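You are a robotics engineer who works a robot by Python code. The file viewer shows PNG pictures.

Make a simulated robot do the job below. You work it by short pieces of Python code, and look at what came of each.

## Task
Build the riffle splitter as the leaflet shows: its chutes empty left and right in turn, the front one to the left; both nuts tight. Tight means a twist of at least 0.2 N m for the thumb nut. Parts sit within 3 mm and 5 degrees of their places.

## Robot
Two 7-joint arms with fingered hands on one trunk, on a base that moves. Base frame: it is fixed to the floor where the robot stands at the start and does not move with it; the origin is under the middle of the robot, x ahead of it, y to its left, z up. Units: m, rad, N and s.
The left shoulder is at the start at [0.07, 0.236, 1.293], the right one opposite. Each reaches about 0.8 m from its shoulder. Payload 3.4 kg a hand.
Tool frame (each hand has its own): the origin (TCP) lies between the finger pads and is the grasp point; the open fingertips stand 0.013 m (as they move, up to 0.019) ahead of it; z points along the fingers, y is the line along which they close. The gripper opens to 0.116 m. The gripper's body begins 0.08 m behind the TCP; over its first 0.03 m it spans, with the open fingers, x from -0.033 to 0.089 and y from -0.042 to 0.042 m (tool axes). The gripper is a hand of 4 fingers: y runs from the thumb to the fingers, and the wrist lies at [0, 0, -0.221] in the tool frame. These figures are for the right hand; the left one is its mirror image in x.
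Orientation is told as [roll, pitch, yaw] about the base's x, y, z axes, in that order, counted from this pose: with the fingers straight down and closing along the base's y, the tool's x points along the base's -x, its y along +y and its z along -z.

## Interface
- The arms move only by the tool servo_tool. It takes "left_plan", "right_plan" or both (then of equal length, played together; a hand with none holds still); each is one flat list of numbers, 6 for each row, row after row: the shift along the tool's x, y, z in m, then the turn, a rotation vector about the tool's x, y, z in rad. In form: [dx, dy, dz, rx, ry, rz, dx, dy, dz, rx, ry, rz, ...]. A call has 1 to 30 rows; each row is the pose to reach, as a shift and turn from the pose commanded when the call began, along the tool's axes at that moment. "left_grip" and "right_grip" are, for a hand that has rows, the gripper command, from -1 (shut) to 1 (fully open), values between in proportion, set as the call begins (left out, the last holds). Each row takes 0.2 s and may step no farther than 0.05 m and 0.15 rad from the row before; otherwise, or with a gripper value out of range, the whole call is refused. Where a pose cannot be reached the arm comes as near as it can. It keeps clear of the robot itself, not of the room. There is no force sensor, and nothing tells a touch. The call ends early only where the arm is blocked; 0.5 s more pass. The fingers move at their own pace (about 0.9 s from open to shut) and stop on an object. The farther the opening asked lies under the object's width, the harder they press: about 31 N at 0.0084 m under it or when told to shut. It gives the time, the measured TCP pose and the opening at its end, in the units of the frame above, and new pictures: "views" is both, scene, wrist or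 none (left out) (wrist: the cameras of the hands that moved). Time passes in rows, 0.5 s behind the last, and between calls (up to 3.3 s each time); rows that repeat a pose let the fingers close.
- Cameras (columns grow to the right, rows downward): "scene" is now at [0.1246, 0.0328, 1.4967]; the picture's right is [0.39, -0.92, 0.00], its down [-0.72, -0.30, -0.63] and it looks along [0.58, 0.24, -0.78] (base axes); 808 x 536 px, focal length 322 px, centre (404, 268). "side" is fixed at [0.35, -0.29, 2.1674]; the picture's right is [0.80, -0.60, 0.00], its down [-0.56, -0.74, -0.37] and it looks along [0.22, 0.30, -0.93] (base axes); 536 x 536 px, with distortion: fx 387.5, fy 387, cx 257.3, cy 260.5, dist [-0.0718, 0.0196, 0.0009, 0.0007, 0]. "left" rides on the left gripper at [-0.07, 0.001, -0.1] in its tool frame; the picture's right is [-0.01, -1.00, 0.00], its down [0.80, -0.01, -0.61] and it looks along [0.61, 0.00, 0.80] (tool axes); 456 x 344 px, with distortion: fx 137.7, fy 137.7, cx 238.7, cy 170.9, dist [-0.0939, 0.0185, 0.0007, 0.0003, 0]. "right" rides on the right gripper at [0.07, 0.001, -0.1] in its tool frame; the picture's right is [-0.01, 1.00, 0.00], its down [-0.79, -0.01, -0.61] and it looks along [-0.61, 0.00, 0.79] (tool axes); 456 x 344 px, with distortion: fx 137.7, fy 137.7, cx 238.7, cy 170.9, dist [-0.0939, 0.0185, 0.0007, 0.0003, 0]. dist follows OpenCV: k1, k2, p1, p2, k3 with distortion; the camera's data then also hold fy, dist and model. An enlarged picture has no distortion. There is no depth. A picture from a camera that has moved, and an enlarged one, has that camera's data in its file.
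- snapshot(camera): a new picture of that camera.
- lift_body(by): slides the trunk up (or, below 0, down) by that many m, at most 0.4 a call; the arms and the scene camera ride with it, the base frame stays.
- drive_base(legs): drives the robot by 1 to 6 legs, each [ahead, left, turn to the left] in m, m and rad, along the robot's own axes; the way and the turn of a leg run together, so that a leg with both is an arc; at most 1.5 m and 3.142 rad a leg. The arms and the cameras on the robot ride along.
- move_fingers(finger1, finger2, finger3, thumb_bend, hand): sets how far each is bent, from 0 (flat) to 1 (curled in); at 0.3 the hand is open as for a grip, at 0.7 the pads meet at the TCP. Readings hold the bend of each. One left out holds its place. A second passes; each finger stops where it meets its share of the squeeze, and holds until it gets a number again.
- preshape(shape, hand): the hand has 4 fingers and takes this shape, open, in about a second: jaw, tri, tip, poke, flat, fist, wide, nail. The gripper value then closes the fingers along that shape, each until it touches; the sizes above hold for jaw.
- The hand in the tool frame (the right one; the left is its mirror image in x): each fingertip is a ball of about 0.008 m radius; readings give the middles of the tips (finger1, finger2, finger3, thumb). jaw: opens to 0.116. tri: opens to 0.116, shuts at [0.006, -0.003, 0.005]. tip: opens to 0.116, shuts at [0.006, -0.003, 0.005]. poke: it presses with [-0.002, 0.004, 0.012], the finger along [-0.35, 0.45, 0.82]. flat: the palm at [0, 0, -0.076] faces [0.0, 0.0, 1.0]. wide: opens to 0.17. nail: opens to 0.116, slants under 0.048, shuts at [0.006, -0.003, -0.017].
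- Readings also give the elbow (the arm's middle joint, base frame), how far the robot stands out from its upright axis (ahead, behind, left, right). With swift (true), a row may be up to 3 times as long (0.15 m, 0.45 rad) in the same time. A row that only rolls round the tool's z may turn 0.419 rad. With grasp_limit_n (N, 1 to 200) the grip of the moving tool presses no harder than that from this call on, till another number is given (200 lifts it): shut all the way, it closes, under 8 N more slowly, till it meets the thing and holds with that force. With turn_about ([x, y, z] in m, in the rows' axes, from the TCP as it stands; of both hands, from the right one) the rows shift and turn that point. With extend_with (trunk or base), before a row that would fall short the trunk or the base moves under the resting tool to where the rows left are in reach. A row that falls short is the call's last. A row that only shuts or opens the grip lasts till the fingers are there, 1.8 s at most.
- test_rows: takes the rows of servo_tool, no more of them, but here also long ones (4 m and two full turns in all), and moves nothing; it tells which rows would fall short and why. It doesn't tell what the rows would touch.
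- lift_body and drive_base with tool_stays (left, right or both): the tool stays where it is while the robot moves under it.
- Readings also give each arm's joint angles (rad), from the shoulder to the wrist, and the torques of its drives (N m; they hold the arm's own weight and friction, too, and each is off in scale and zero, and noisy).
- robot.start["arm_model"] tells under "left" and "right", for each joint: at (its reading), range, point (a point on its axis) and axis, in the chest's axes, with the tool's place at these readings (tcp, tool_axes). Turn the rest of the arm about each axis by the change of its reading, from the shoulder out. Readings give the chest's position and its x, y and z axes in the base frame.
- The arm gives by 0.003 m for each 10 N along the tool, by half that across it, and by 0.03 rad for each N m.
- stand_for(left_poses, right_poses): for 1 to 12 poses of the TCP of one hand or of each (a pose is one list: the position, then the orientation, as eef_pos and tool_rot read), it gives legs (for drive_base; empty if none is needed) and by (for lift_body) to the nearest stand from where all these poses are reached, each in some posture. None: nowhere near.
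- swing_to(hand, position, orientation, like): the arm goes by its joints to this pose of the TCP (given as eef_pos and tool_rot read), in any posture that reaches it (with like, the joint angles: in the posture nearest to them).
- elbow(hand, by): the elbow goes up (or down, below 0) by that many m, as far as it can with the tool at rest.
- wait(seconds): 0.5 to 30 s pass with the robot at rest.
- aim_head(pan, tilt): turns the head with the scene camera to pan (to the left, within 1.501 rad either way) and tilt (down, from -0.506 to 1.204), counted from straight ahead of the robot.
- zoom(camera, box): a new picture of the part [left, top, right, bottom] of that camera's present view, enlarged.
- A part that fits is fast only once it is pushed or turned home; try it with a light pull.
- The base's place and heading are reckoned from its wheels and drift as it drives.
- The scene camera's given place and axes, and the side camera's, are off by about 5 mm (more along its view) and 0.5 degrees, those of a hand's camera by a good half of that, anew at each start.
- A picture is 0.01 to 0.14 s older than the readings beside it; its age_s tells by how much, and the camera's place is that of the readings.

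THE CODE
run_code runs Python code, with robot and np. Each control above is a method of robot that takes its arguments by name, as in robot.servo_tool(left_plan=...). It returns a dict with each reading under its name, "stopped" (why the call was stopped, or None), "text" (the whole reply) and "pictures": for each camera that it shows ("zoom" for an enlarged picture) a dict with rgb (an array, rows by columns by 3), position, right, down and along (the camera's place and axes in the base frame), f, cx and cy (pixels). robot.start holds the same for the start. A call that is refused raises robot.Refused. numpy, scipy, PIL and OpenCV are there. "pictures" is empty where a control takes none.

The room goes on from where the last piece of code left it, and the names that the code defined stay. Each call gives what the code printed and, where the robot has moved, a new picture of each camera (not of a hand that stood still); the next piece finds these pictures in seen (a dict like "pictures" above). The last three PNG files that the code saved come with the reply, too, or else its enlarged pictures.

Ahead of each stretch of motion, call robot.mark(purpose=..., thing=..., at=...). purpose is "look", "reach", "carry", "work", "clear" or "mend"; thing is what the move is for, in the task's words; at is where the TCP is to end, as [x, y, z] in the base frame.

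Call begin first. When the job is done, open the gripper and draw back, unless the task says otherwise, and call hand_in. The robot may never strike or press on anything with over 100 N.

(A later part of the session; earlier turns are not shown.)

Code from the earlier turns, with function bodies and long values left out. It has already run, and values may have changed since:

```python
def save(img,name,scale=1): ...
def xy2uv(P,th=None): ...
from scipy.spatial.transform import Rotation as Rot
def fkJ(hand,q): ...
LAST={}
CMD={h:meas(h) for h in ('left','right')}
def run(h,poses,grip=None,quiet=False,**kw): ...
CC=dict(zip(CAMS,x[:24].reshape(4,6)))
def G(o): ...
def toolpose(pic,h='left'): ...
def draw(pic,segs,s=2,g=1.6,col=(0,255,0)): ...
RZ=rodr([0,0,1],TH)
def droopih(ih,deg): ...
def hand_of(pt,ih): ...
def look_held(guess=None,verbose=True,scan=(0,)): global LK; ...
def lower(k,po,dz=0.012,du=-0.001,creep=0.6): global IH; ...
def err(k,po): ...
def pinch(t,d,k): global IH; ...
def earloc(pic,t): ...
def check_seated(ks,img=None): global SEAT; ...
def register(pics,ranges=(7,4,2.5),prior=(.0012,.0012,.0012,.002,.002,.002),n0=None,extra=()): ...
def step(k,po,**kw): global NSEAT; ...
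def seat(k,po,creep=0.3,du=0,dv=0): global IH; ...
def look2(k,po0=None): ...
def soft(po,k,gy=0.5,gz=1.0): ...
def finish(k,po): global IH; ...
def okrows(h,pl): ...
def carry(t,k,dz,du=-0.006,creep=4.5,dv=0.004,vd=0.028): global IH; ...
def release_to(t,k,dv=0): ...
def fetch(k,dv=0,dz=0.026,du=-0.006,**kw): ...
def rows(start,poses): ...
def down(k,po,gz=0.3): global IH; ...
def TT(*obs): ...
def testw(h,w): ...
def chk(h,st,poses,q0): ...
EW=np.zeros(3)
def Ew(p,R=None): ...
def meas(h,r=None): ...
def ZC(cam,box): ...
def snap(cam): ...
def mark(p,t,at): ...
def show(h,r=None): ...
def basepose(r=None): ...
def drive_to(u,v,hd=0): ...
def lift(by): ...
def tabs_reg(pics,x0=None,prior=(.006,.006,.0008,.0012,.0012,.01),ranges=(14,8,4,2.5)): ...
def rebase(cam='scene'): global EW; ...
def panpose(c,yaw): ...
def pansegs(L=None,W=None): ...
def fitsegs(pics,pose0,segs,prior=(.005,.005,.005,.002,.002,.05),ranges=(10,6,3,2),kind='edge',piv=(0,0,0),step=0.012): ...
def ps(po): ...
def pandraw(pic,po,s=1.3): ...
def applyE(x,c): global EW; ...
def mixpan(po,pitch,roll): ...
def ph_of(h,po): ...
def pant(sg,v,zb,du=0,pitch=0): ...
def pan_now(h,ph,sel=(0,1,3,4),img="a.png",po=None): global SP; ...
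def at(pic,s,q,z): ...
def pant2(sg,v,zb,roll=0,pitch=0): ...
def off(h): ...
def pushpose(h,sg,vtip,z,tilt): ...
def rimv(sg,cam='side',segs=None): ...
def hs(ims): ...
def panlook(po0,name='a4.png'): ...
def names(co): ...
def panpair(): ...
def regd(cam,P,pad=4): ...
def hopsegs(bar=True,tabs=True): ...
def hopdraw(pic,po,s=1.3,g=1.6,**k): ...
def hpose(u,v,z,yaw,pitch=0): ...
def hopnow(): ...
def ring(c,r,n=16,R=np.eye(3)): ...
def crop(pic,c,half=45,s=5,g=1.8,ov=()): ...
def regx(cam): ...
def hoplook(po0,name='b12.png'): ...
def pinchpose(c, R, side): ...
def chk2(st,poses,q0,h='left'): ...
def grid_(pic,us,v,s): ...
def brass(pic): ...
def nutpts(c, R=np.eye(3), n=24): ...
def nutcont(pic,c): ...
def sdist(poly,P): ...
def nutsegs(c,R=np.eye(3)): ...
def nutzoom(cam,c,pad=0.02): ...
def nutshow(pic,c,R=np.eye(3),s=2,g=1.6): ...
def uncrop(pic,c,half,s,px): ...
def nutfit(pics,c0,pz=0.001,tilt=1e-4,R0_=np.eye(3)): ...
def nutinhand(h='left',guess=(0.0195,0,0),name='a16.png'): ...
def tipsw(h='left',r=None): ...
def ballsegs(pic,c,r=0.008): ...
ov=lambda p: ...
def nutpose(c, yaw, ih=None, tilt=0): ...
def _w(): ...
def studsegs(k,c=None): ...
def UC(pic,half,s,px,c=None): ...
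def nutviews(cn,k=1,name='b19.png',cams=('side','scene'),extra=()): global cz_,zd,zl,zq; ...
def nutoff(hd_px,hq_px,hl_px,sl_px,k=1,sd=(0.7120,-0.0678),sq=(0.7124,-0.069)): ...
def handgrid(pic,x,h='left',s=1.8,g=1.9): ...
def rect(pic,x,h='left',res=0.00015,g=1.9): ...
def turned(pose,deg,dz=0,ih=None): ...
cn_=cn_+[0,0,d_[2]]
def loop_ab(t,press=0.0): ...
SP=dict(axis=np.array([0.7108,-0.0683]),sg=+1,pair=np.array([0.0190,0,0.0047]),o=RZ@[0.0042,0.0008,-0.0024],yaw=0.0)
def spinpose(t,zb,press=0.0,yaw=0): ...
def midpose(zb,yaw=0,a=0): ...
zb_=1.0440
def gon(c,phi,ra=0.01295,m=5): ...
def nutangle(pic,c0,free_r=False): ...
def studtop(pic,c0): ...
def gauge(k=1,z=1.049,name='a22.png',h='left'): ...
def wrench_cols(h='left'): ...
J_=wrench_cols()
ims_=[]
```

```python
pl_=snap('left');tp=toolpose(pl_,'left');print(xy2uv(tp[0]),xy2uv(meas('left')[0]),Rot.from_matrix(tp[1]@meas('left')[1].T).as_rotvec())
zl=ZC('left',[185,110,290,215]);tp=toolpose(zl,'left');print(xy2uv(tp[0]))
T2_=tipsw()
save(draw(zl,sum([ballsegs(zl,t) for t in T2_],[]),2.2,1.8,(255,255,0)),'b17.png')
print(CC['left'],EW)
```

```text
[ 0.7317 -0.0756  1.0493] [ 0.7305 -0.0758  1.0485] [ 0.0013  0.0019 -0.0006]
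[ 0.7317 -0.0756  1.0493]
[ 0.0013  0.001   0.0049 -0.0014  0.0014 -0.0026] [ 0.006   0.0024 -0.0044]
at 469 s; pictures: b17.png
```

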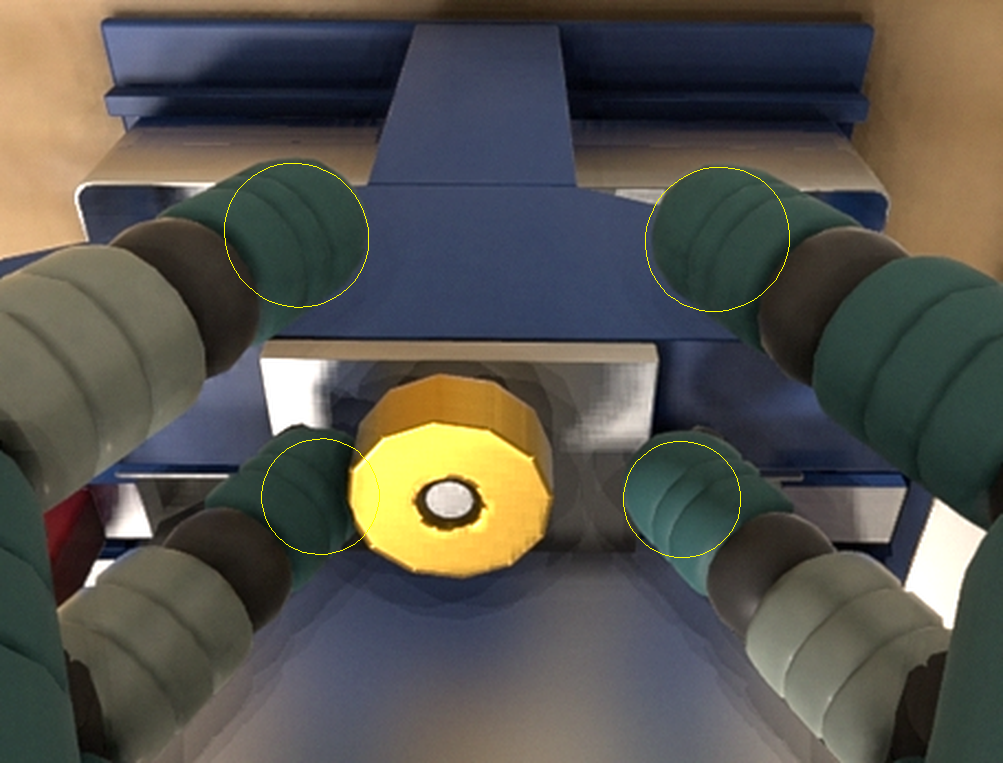

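```python
SP['axis']=np.array([0.7124,-0.0686])
rows_=[spinpose(k/12,zb_,0.0045) for k in range(4,34)]
run('left',rows_)
print(LAST['left_joint torques'],LAST['left_fingertips'])
g_=gauge()
nutviews(cn_)
```

```text
left t 475.8 uvz [ 0.7307 -0.0587  1.0497] rot [ 0.001  0.001 -0.   ] err mm [-4.9 -3.   3.4] rerr [ 0.001  0.001 -0.   ] open 0.0333 q [ 1.68  0.77 -1.83  2.   -1.57  1.37 -0.02] chestz 1.3141
[9.91, 0.63, 4.0, -0.72, 0.34, 1.05, -0.07] [[-0.0192, 0.0236, 0.005], [0.0192, 0.0242, 0.0052], [0.0193, -0.0278, 0.0061], [-0.0195, -0.024, 0.0045]]
nut angle 27.4  top over stud top 0.11 mm  side off 0.31  r 12.81 q 0.59 0.80 stud [ 0.7133 -0.0704  1.047 ]
at 476 s; pictures: scene, left, side, a22.png, a19.png, b19.png
```

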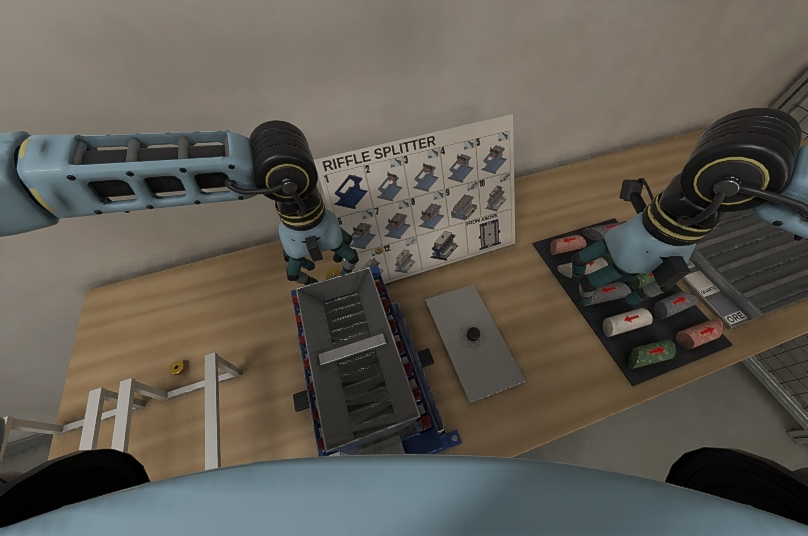

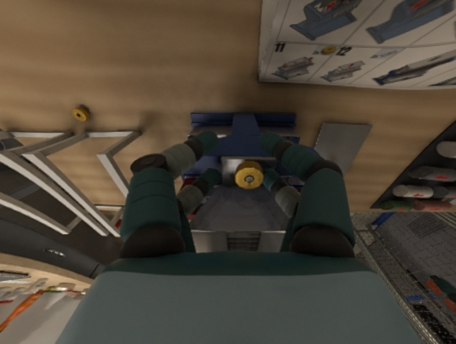

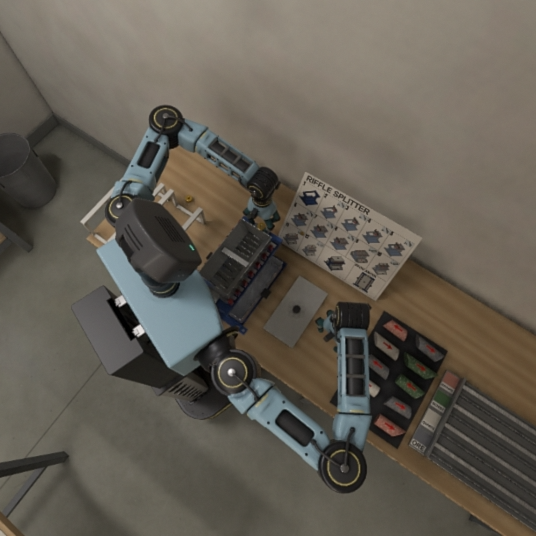

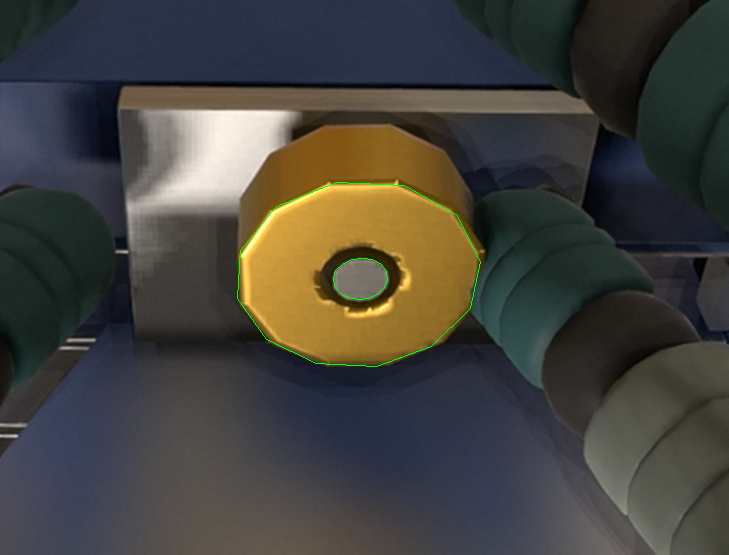

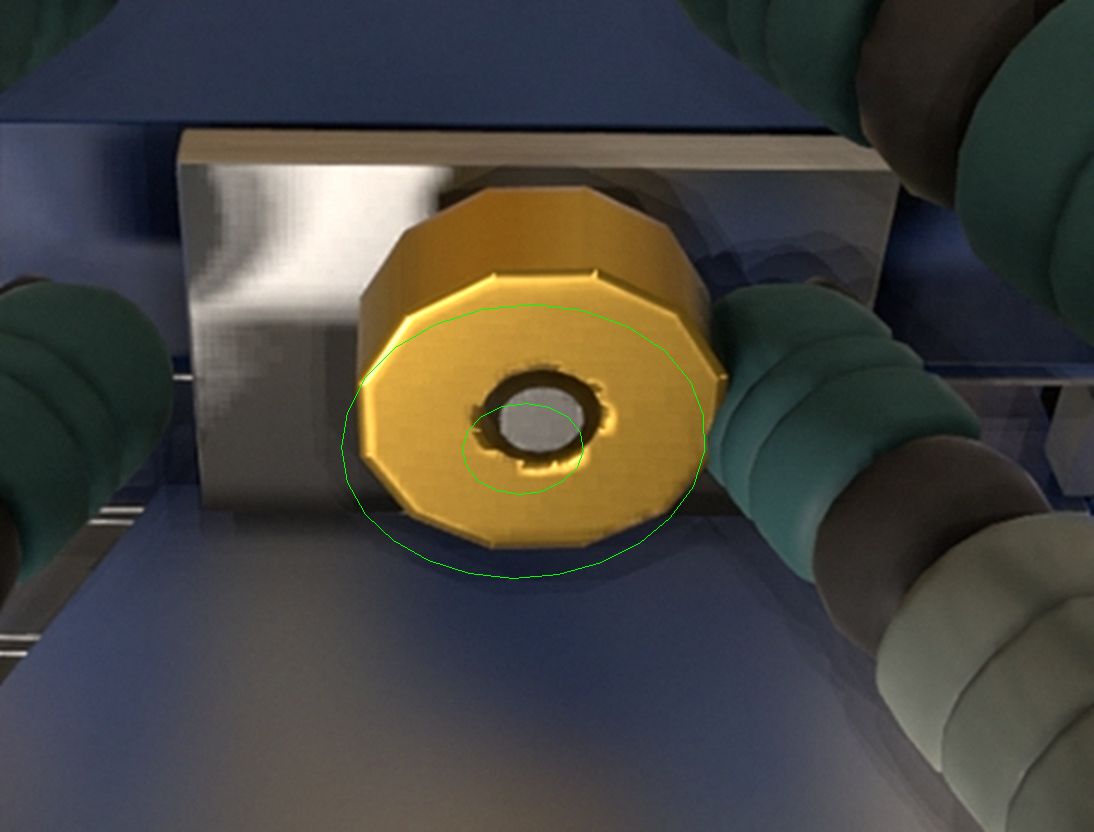

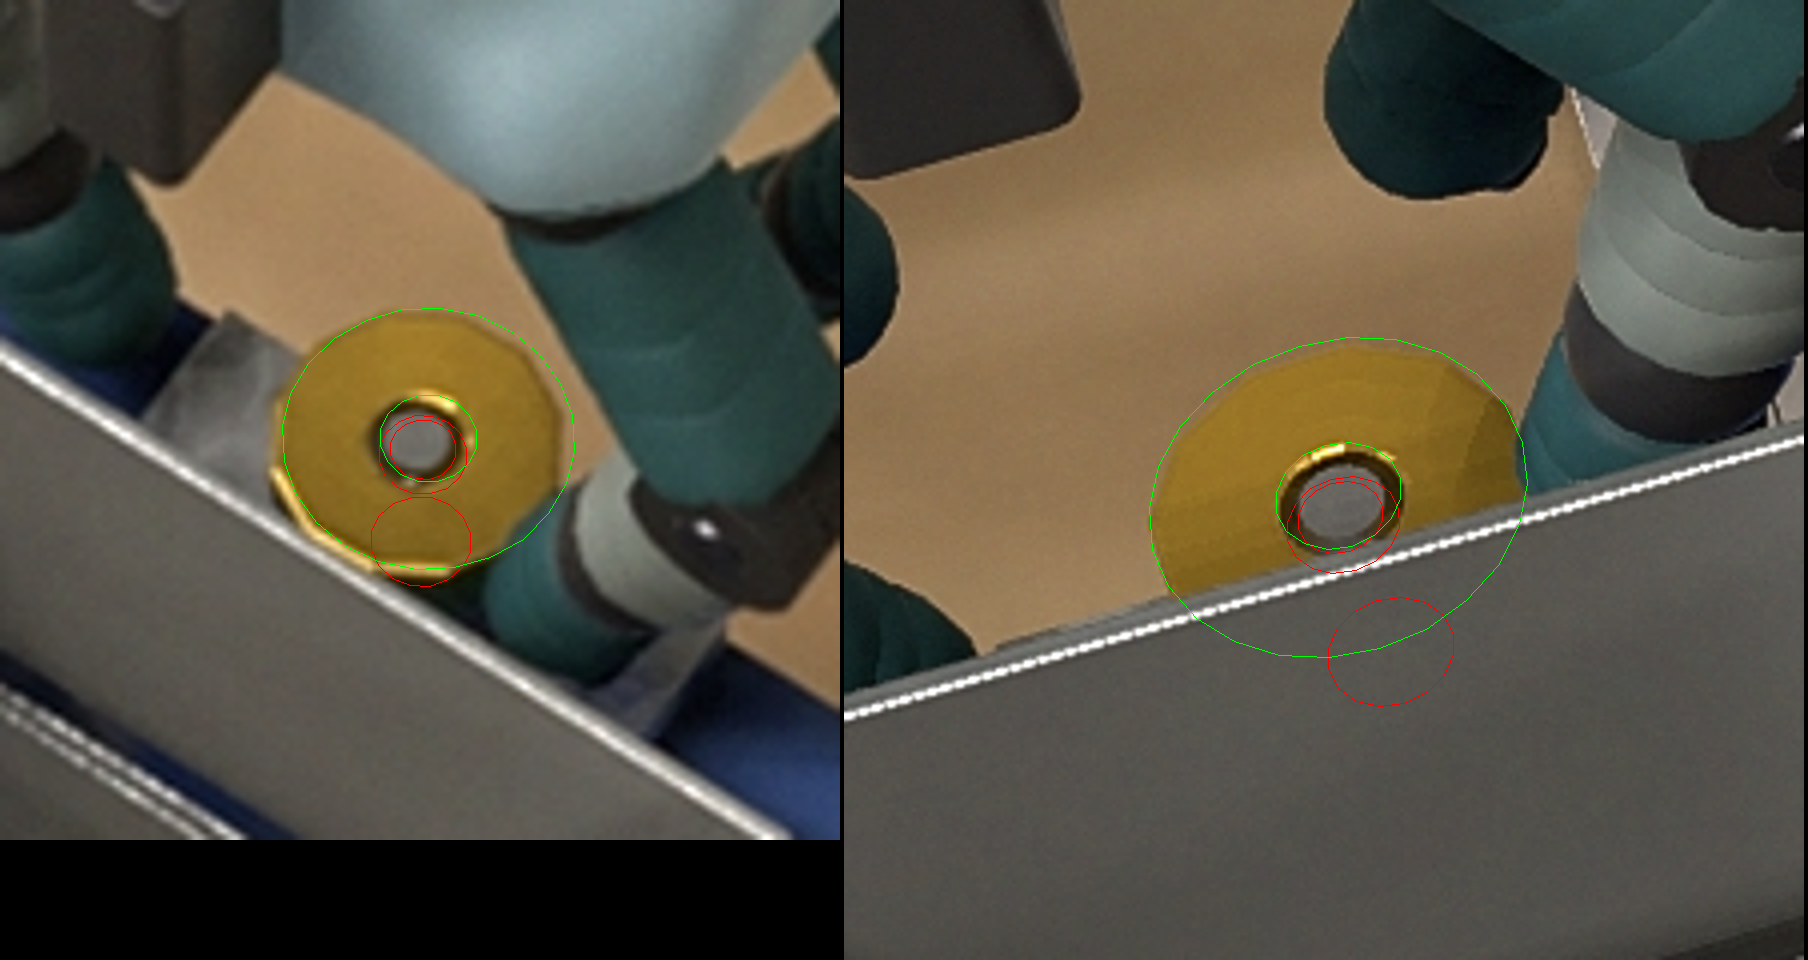

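```python
KPH=34
def spin(n,z0,z1,press=0.0048):
    global KPH
    rs=[spinpose((KPH+k)/12,z0+(z1-z0)*(k+1)/n,press) for k in range(n)];KPH+=n
    run('left',rs,quiet=True)
    print('t',LAST['time'],(xy2uv(meas('left')[0]+meas('left')[1]@SP['pair'])-[*SP['axis'],0]).round(4),LAST['left_joint torques'])
spin(30,1.0435,1.0415)
g1_=gauge(z=1.046,name=None)
spin(30,1.0415,1.0403)
g2_=gauge(z=1.045,name=None)
save(hs([g1_[2],g2_[2]]),'a22.png')
nutviews(cn_)
```

```text
t 482.5 [-0.0012 -0.0103  1.0412] [13.08, 0.02, 6.29, -1.29, -0.55, -0.93, 0.12]
nut angle 5.4  top over stud top -0.99 mm  side off 0.03  r 13.02 q 0.60 0.80 stud [ 0.7143 -0.0683  1.047 ]
t 489.2 [-0.0005  0.0126  1.0416] [10.12, 0.81, 3.84, -0.51, 0.28, 1.1, -0.1]
nut angle 0.5  top over stud top -2.32 mm  side off 0.21  r 13.10 q 0.60 0.54 stud [ 0.7134 -0.07    1.047 ]
at 489 s; pictures: scene, left, side, a22.png, a19.png, b19.png
```

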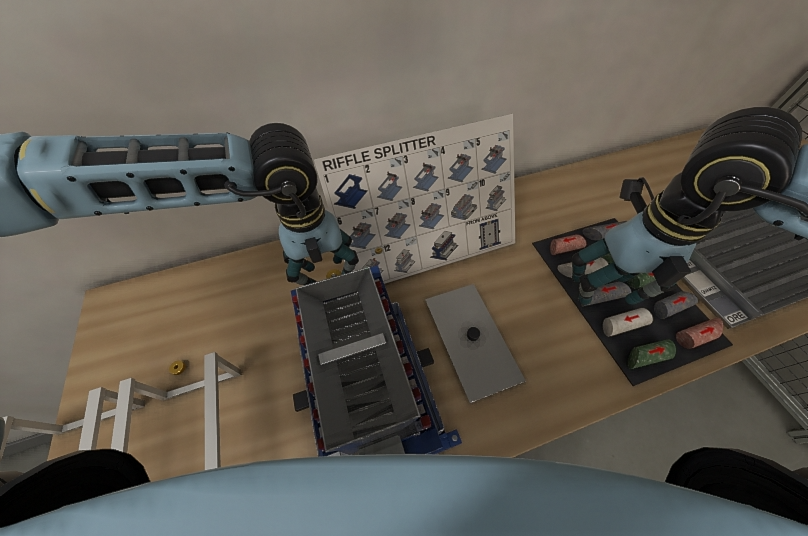

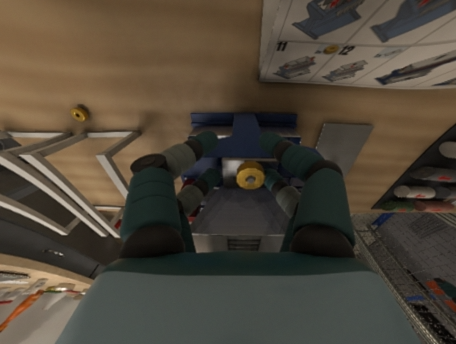

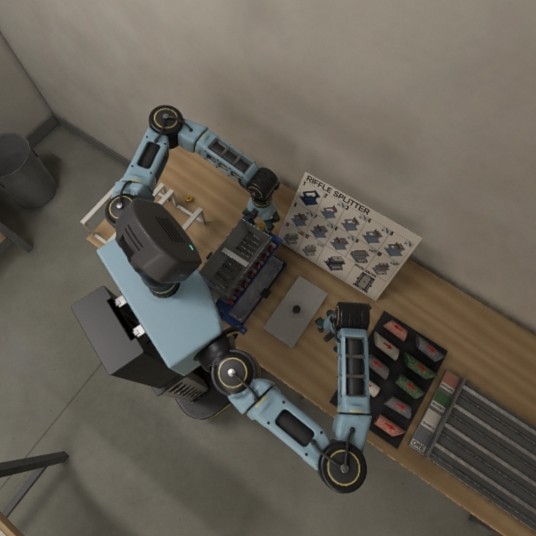

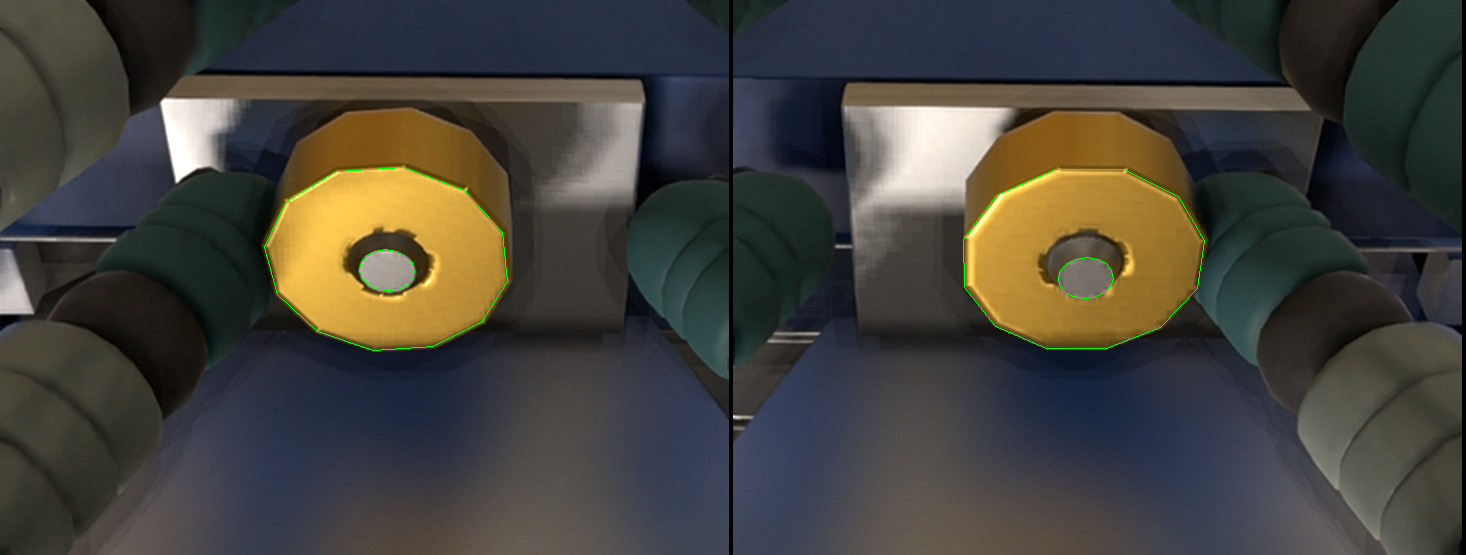

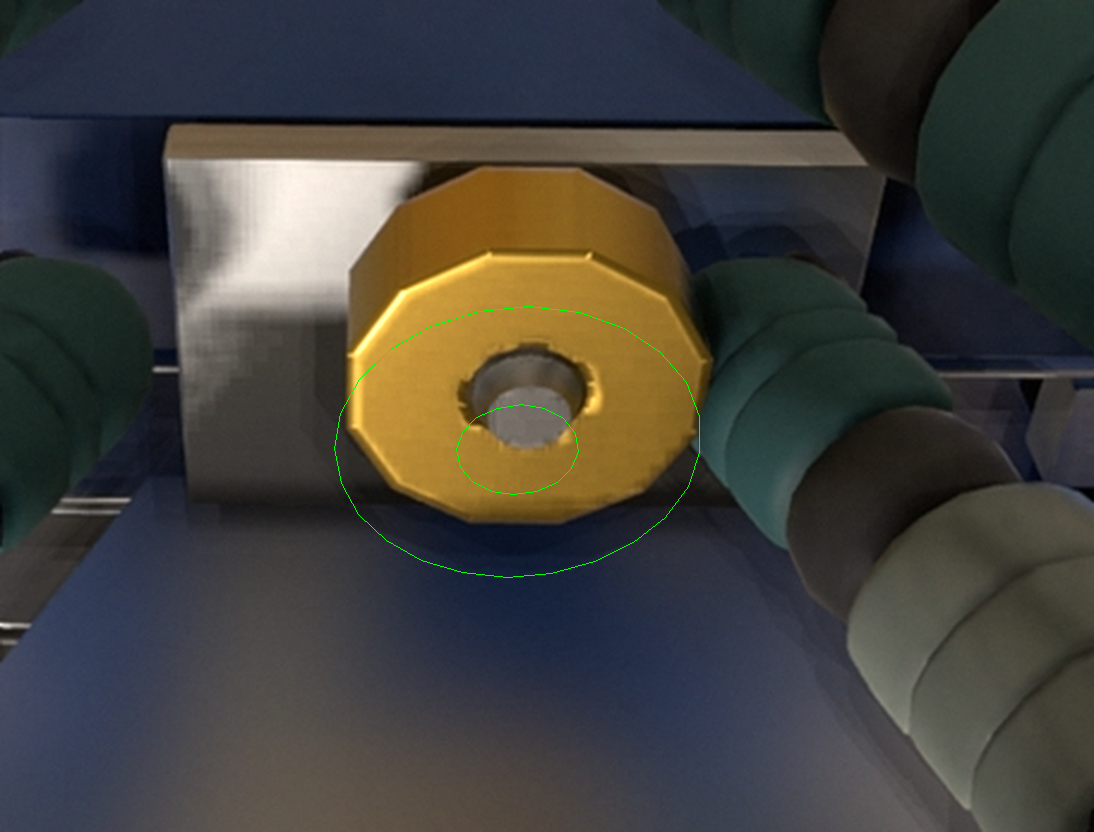

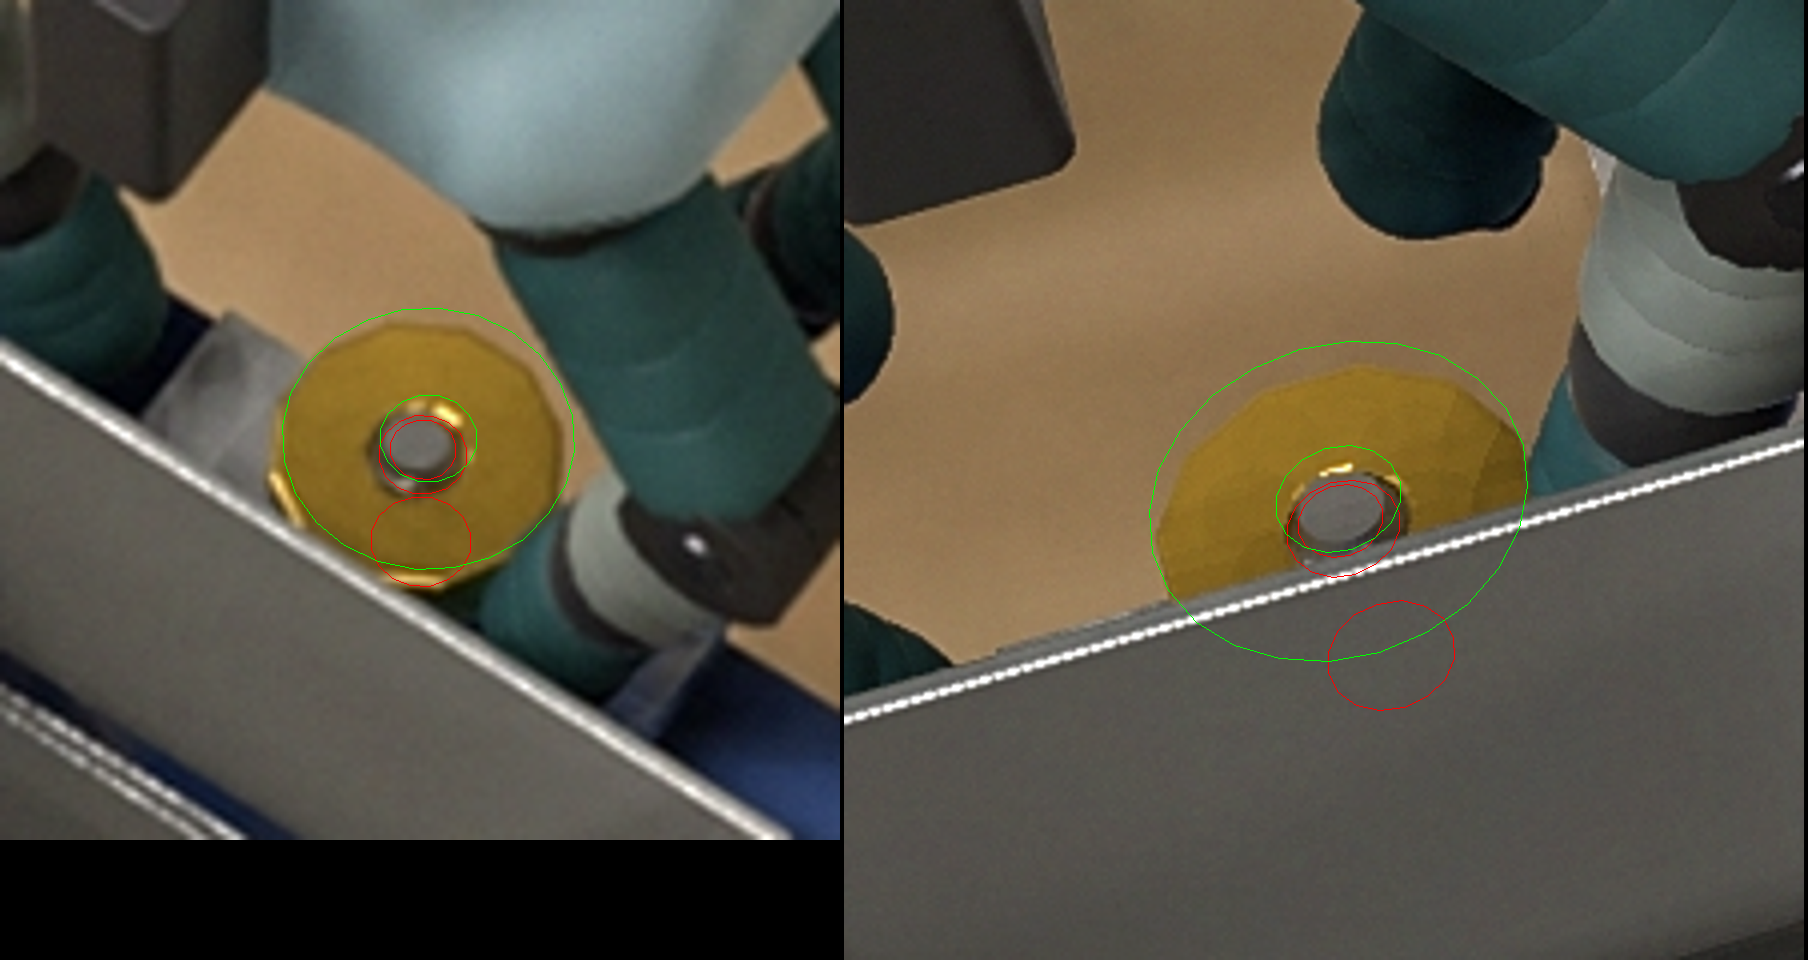

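```python
spin(18,1.0400,1.0392)
g1_=gauge(z=1.044,name=None)
ims_=[g1_[2]]
if g1_[1]<g2_[1]-0.0004:
    spin(12,1.0392,1.0386)
    g2_=gauge(z=1.0435,name=None);ims_.append(g2_[2])
save(hs(ims_),'a22.png')
```

```text
t 493.5 [-0.0035 -0.0102  1.0389] [12.76, 0.54, 6.28, -1.9, -0.91, -0.94, 0.05]
nut angle 19.1  top over stud top -2.85 mm  side off 0.05  r 13.15 q 0.60 0.64 stud [ 0.712  -0.0695  1.047 ]
t 496.6 [-0.0041 -0.0108  1.0399] [12.42, -0.23, 5.74, -2.25, -1.04, -0.8, 0.03]
nut angle 29.7  top over stud top -3.07 mm  side off 0.21  r 13.12 q 0.60 0.63 stud [ 0.7142 -0.0692  1.047 ]
at 497 s; pictures: scene, left, side, a22.png
```

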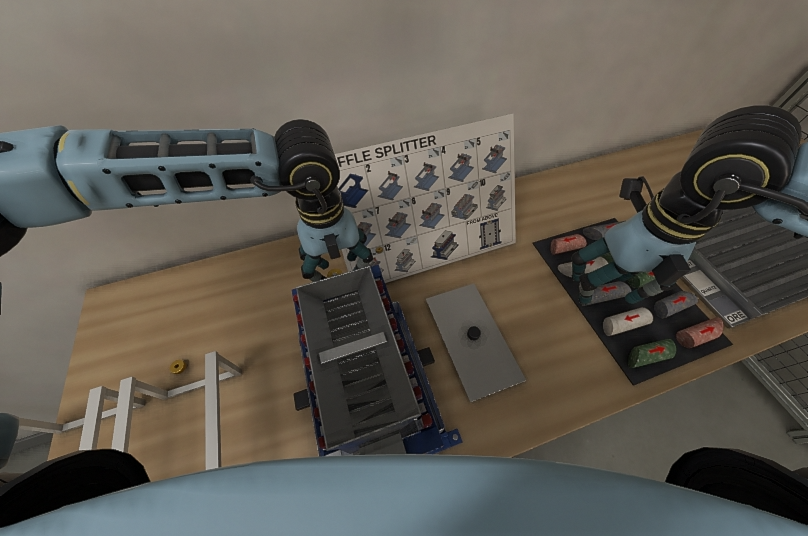

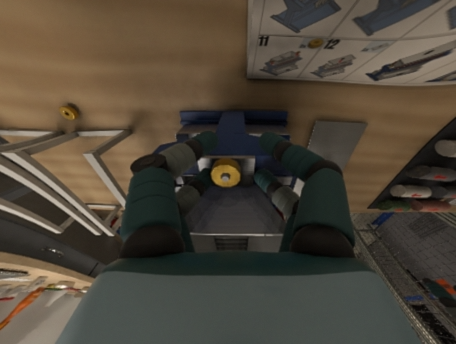

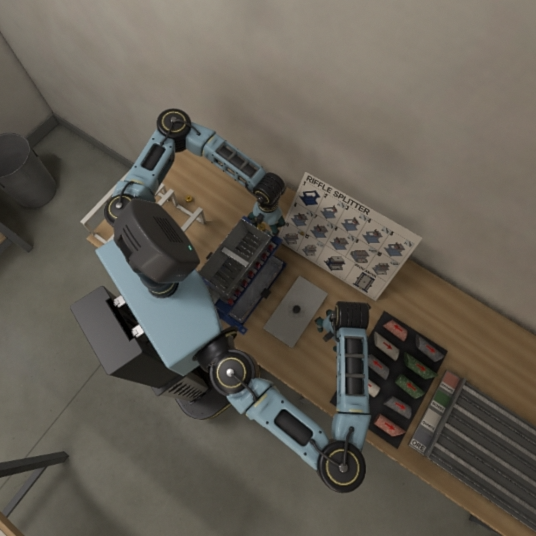

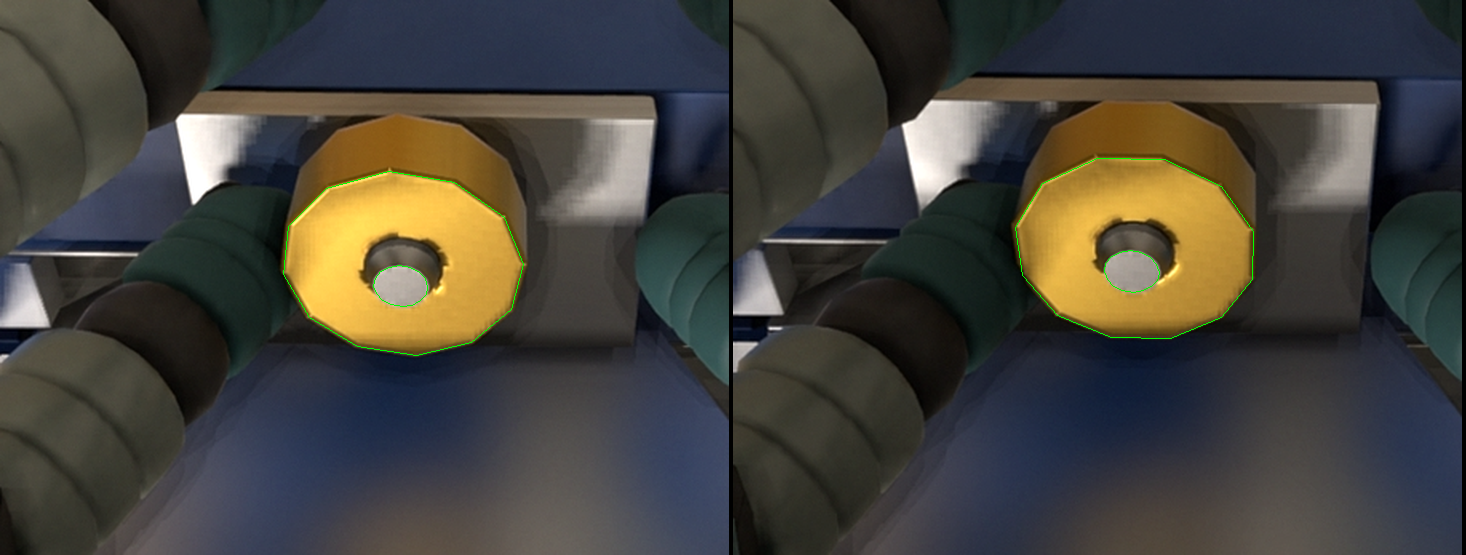

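```python
spin(12,1.0386,1.0384)
g1_=gauge(z=1.0435,name=None)
save(hs([g2_[2],g1_[2]]),'a22.png')
print(LAST['left_fingertips'])
```

```text
t 499.7 [-0.0026 -0.0083  1.0384] [13.1, -0.87, 7.3, -2.48, -0.82, -1.94, 0.05]
nut angle 14.0  top over stud top -3.20 mm  side off 0.16  r 13.35 q 0.60 0.61 stud [ 0.7125 -0.0687  1.047 ]
[[-0.0192, 0.0236, 0.005], [0.019, 0.0329, 0.0054], [0.0193, -0.0236, 0.0053], [-0.0195, -0.024, 0.0045]]
at 500 s; pictures: scene, side, a22.png
```

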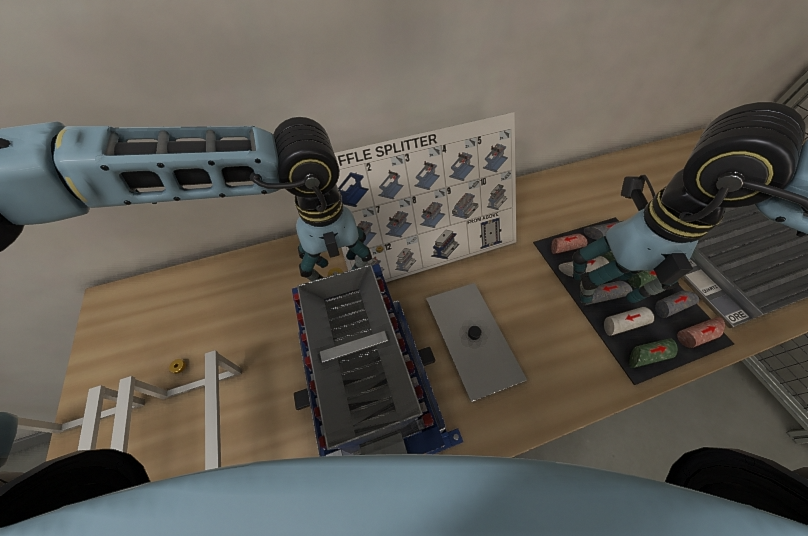

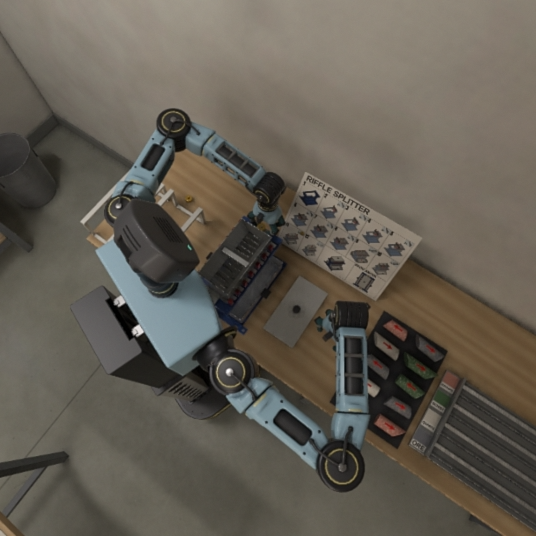

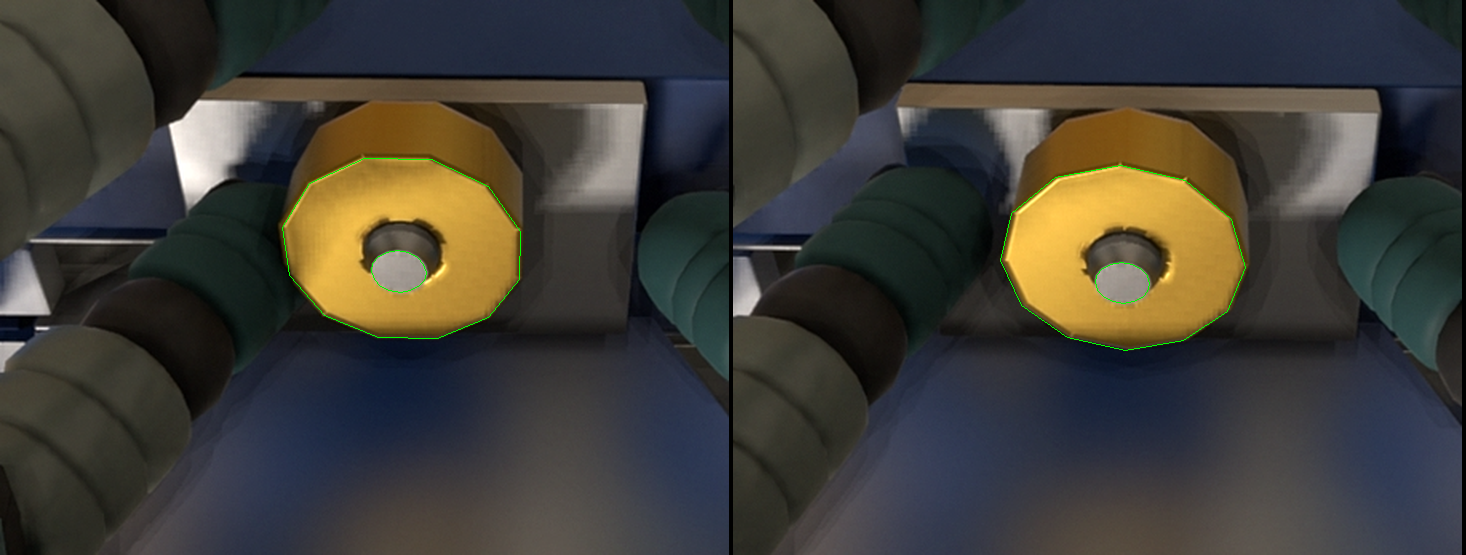

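```python
rs=[spinpose((KPH-1)/12,1.0412,0.002)]+[spinpose((KPH+k)/12,1.0406,0.0048) for k in range(18)];KPH+=18
run('left',rs,quiet=True)
print((xy2uv(meas('left')[0]+meas('left')[1]@SP['pair'])-[*SP['axis'],0]).round(4),LAST['left_joint torques'],LAST['left_fingertips'])
g2_=gauge(z=1.0435,name=None)
save(hs([g1_[2],g2_[2]]),'a22.png')
```

```text
[-0.0001  0.0119  1.0394] [10.17, 0.56, 4.12, -0.75, 0.42, 1.02, -0.07] [[-0.0192, 0.0236, 0.005], [0.019, 0.0246, 0.0055], [0.0188, -0.03, 0.0048], [-0.0195, -0.024, 0.0045]]
nut angle 18.8  top over stud top -3.73 mm  side off 0.33  r 13.01 q 0.59 0.47 stud [ 0.7143 -0.071   1.047 ]
at 504 s; pictures: scene, left, side, a22.png
```

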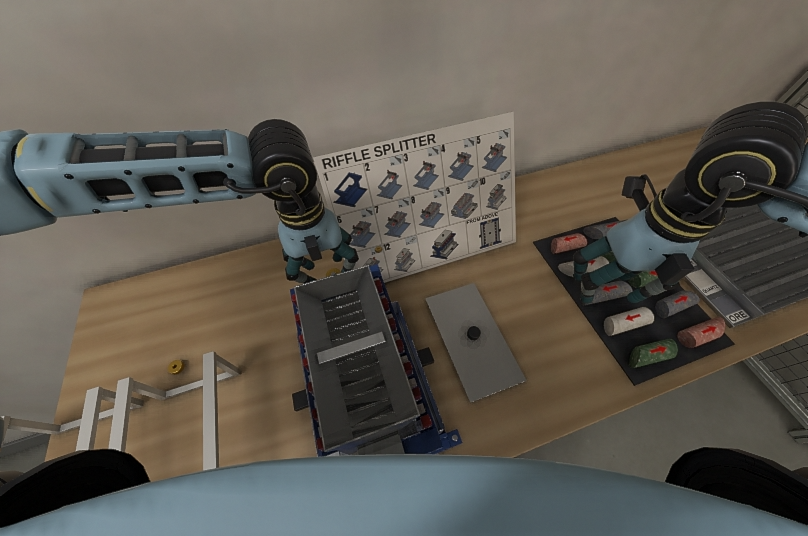

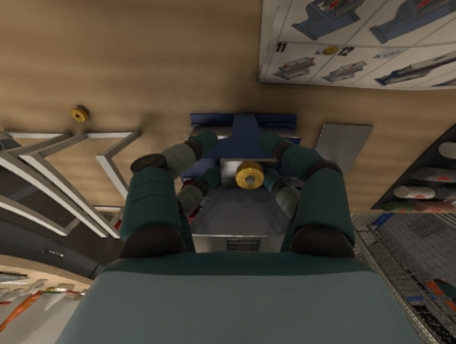

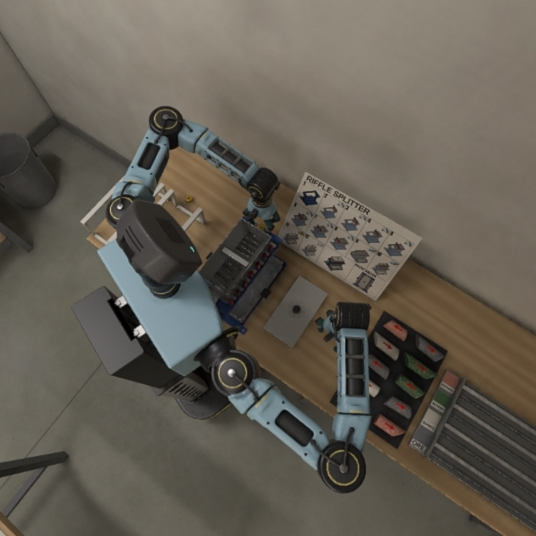

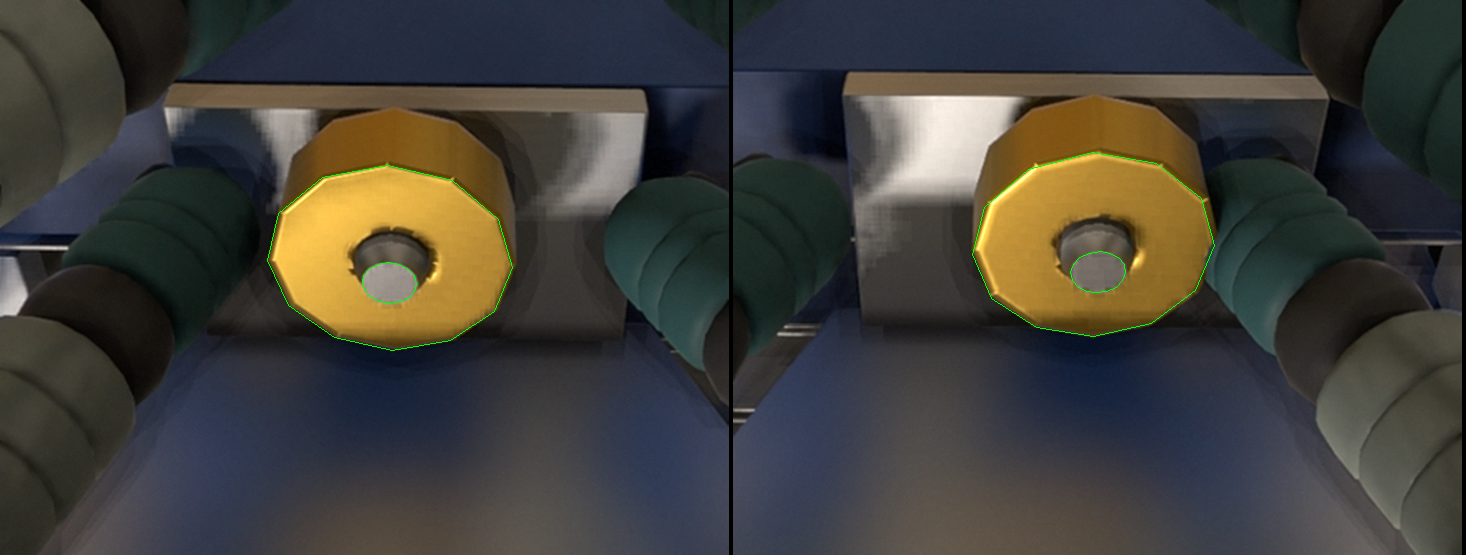

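```python
spin(24,1.0411,1.0411)
g1_=gauge(z=1.043,name=None)
print(LAST['left_fingertips'])
save(hs([g2_[2],g1_[2]]),'a22.png')
```

```text
t 509.7 [0.0029 0.0103 1.0409] [9.41, -0.2, 3.69, 1.44, 1.29, 1.03, -0.1]
nut angle 12.8  top over stud top -3.75 mm  side off 0.41  r 13.08 q 0.58 0.43 stud [ 0.7129 -0.07    1.047 ]
[[-0.0192, 0.0236, 0.005], [0.0198, 0.0235, 0.0038], [0.0195, -0.0289, 0.0062], [-0.0195, -0.024, 0.0045]]
at 510 s; pictures: scene, left, side, a22.png
```

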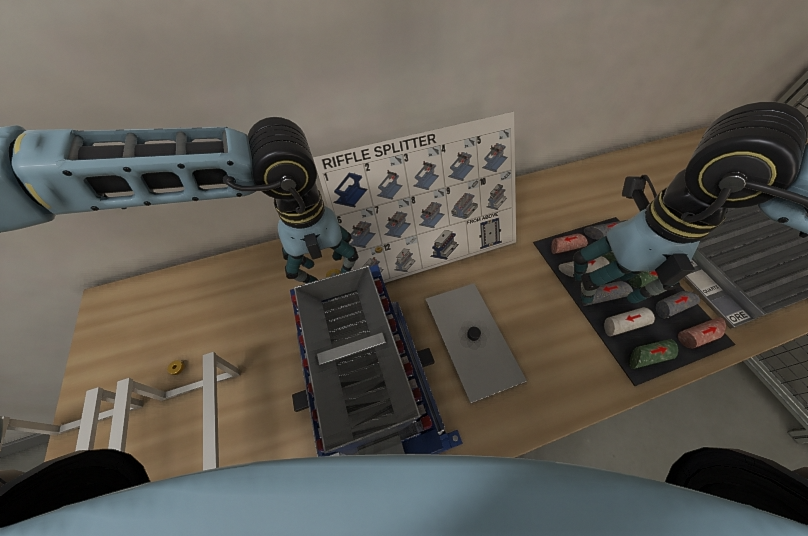

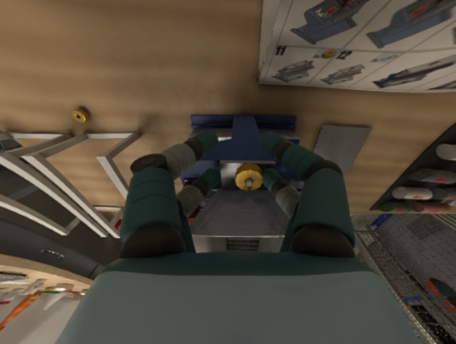

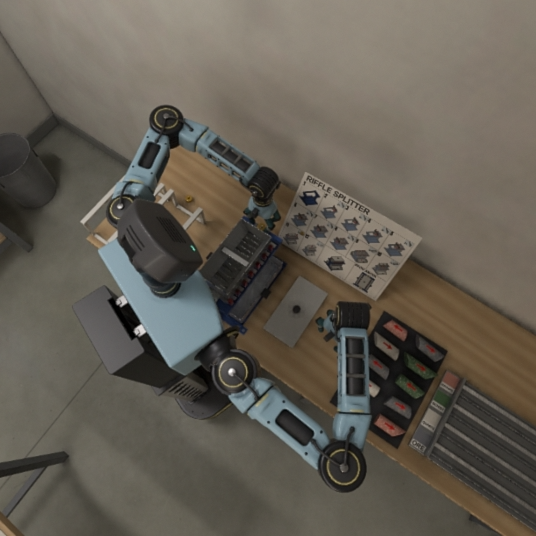

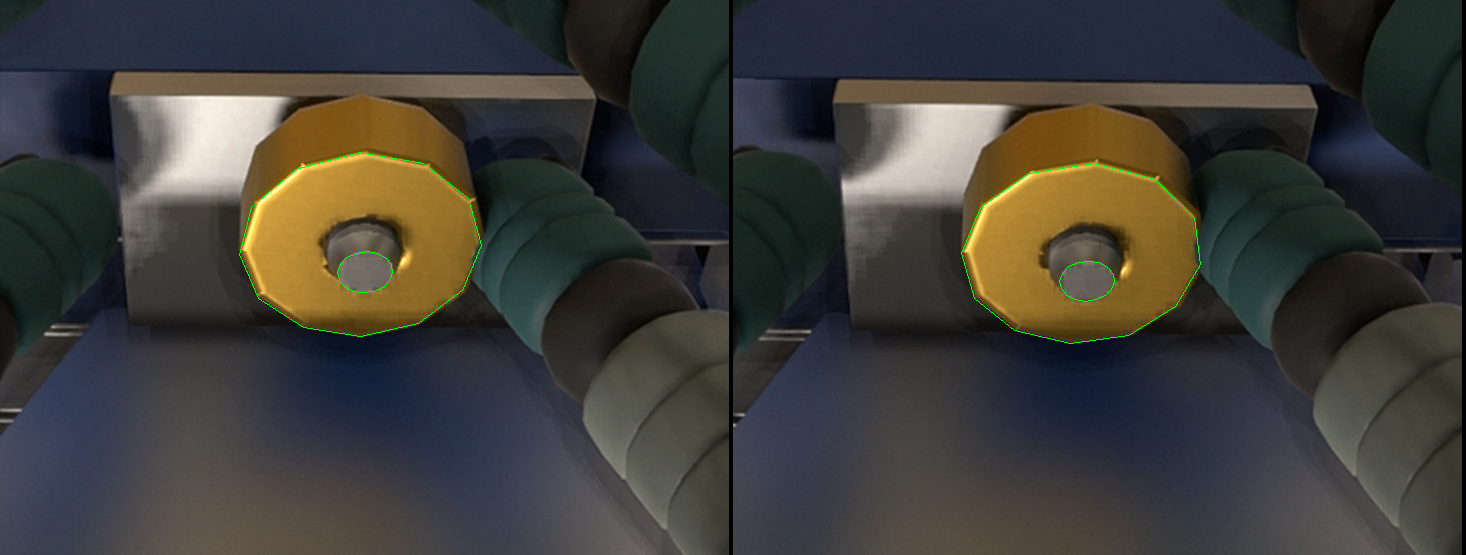

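```python
SP['axis']=np.array([0.7128,-0.0688]);SP['o']=RZ@[0.0044,0.0006,-0.002]
ZP=1.0400
run('left',[spinpose((KPH-1)/12,1.041,-0.003),midpose(1.0405,5),midpose(ZP,12),midpose(ZP,17)])
g1_=gauge(z=1.043,name=None)
def pairnow():
    p,R=toolpose(snap('left'),'left');return xy2uv(p+R@SP['pair'])
print('pair',pairnow())
run('left',[CMD['left']]*7,grip=-1)
print(LAST['left_joint torques'],LAST['left_fingertips'])
g2_=gauge(z=1.043,name=None)
save(hs([g1_[2],g2_[2]]),'a22.png')
```

```text
left t 511.2 uvz [ 0.7305 -0.0634  1.0447] rot [ 0.005 -0.005  0.295] err mm [-4.9 -0.7  2. ] rerr [ 0.007 -0.001 -0.002] open 0.0321 q [ 1.7   0.74 -1.84  1.98 -1.56  1.37  0.28] chestz 1.3078
nut angle 13.0  top over stud top -3.55 mm  side off 0.03  r 13.02 q 0.52 0.41 stud [ 0.7118 -0.0702  1.047 ]
pair [ 0.7125 -0.0687  1.041 ]
left t 517.5 uvz [ 0.7315 -0.0609  1.0445] rot [ 0.005 -0.005  0.295] err mm [-3.8  1.8  1.8] rerr [ 0.007 -0.001 -0.002] open 0.0072 q [ 1.7   0.74 -1.84  1.98 -1.56  1.37  0.28] chestz 1.309
[12.39, 0.08, 6.06, -0.99, -0.1, -0.18, 0.06] [[-0.0193, 0.004, 0.0041], [0.0194, 0.0153, 0.0046], [0.0194, -0.0191, 0.0046], [-0.0192, -0.0052, 0.0038]]
nut angle 12.6  top over stud top -3.41 mm  side off 0.07  r 12.79 q 0.43 0.42 stud [ 0.7146 -0.0694  1.047 ]
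at 519 s; pictures: scene, left, side, a22.png
```

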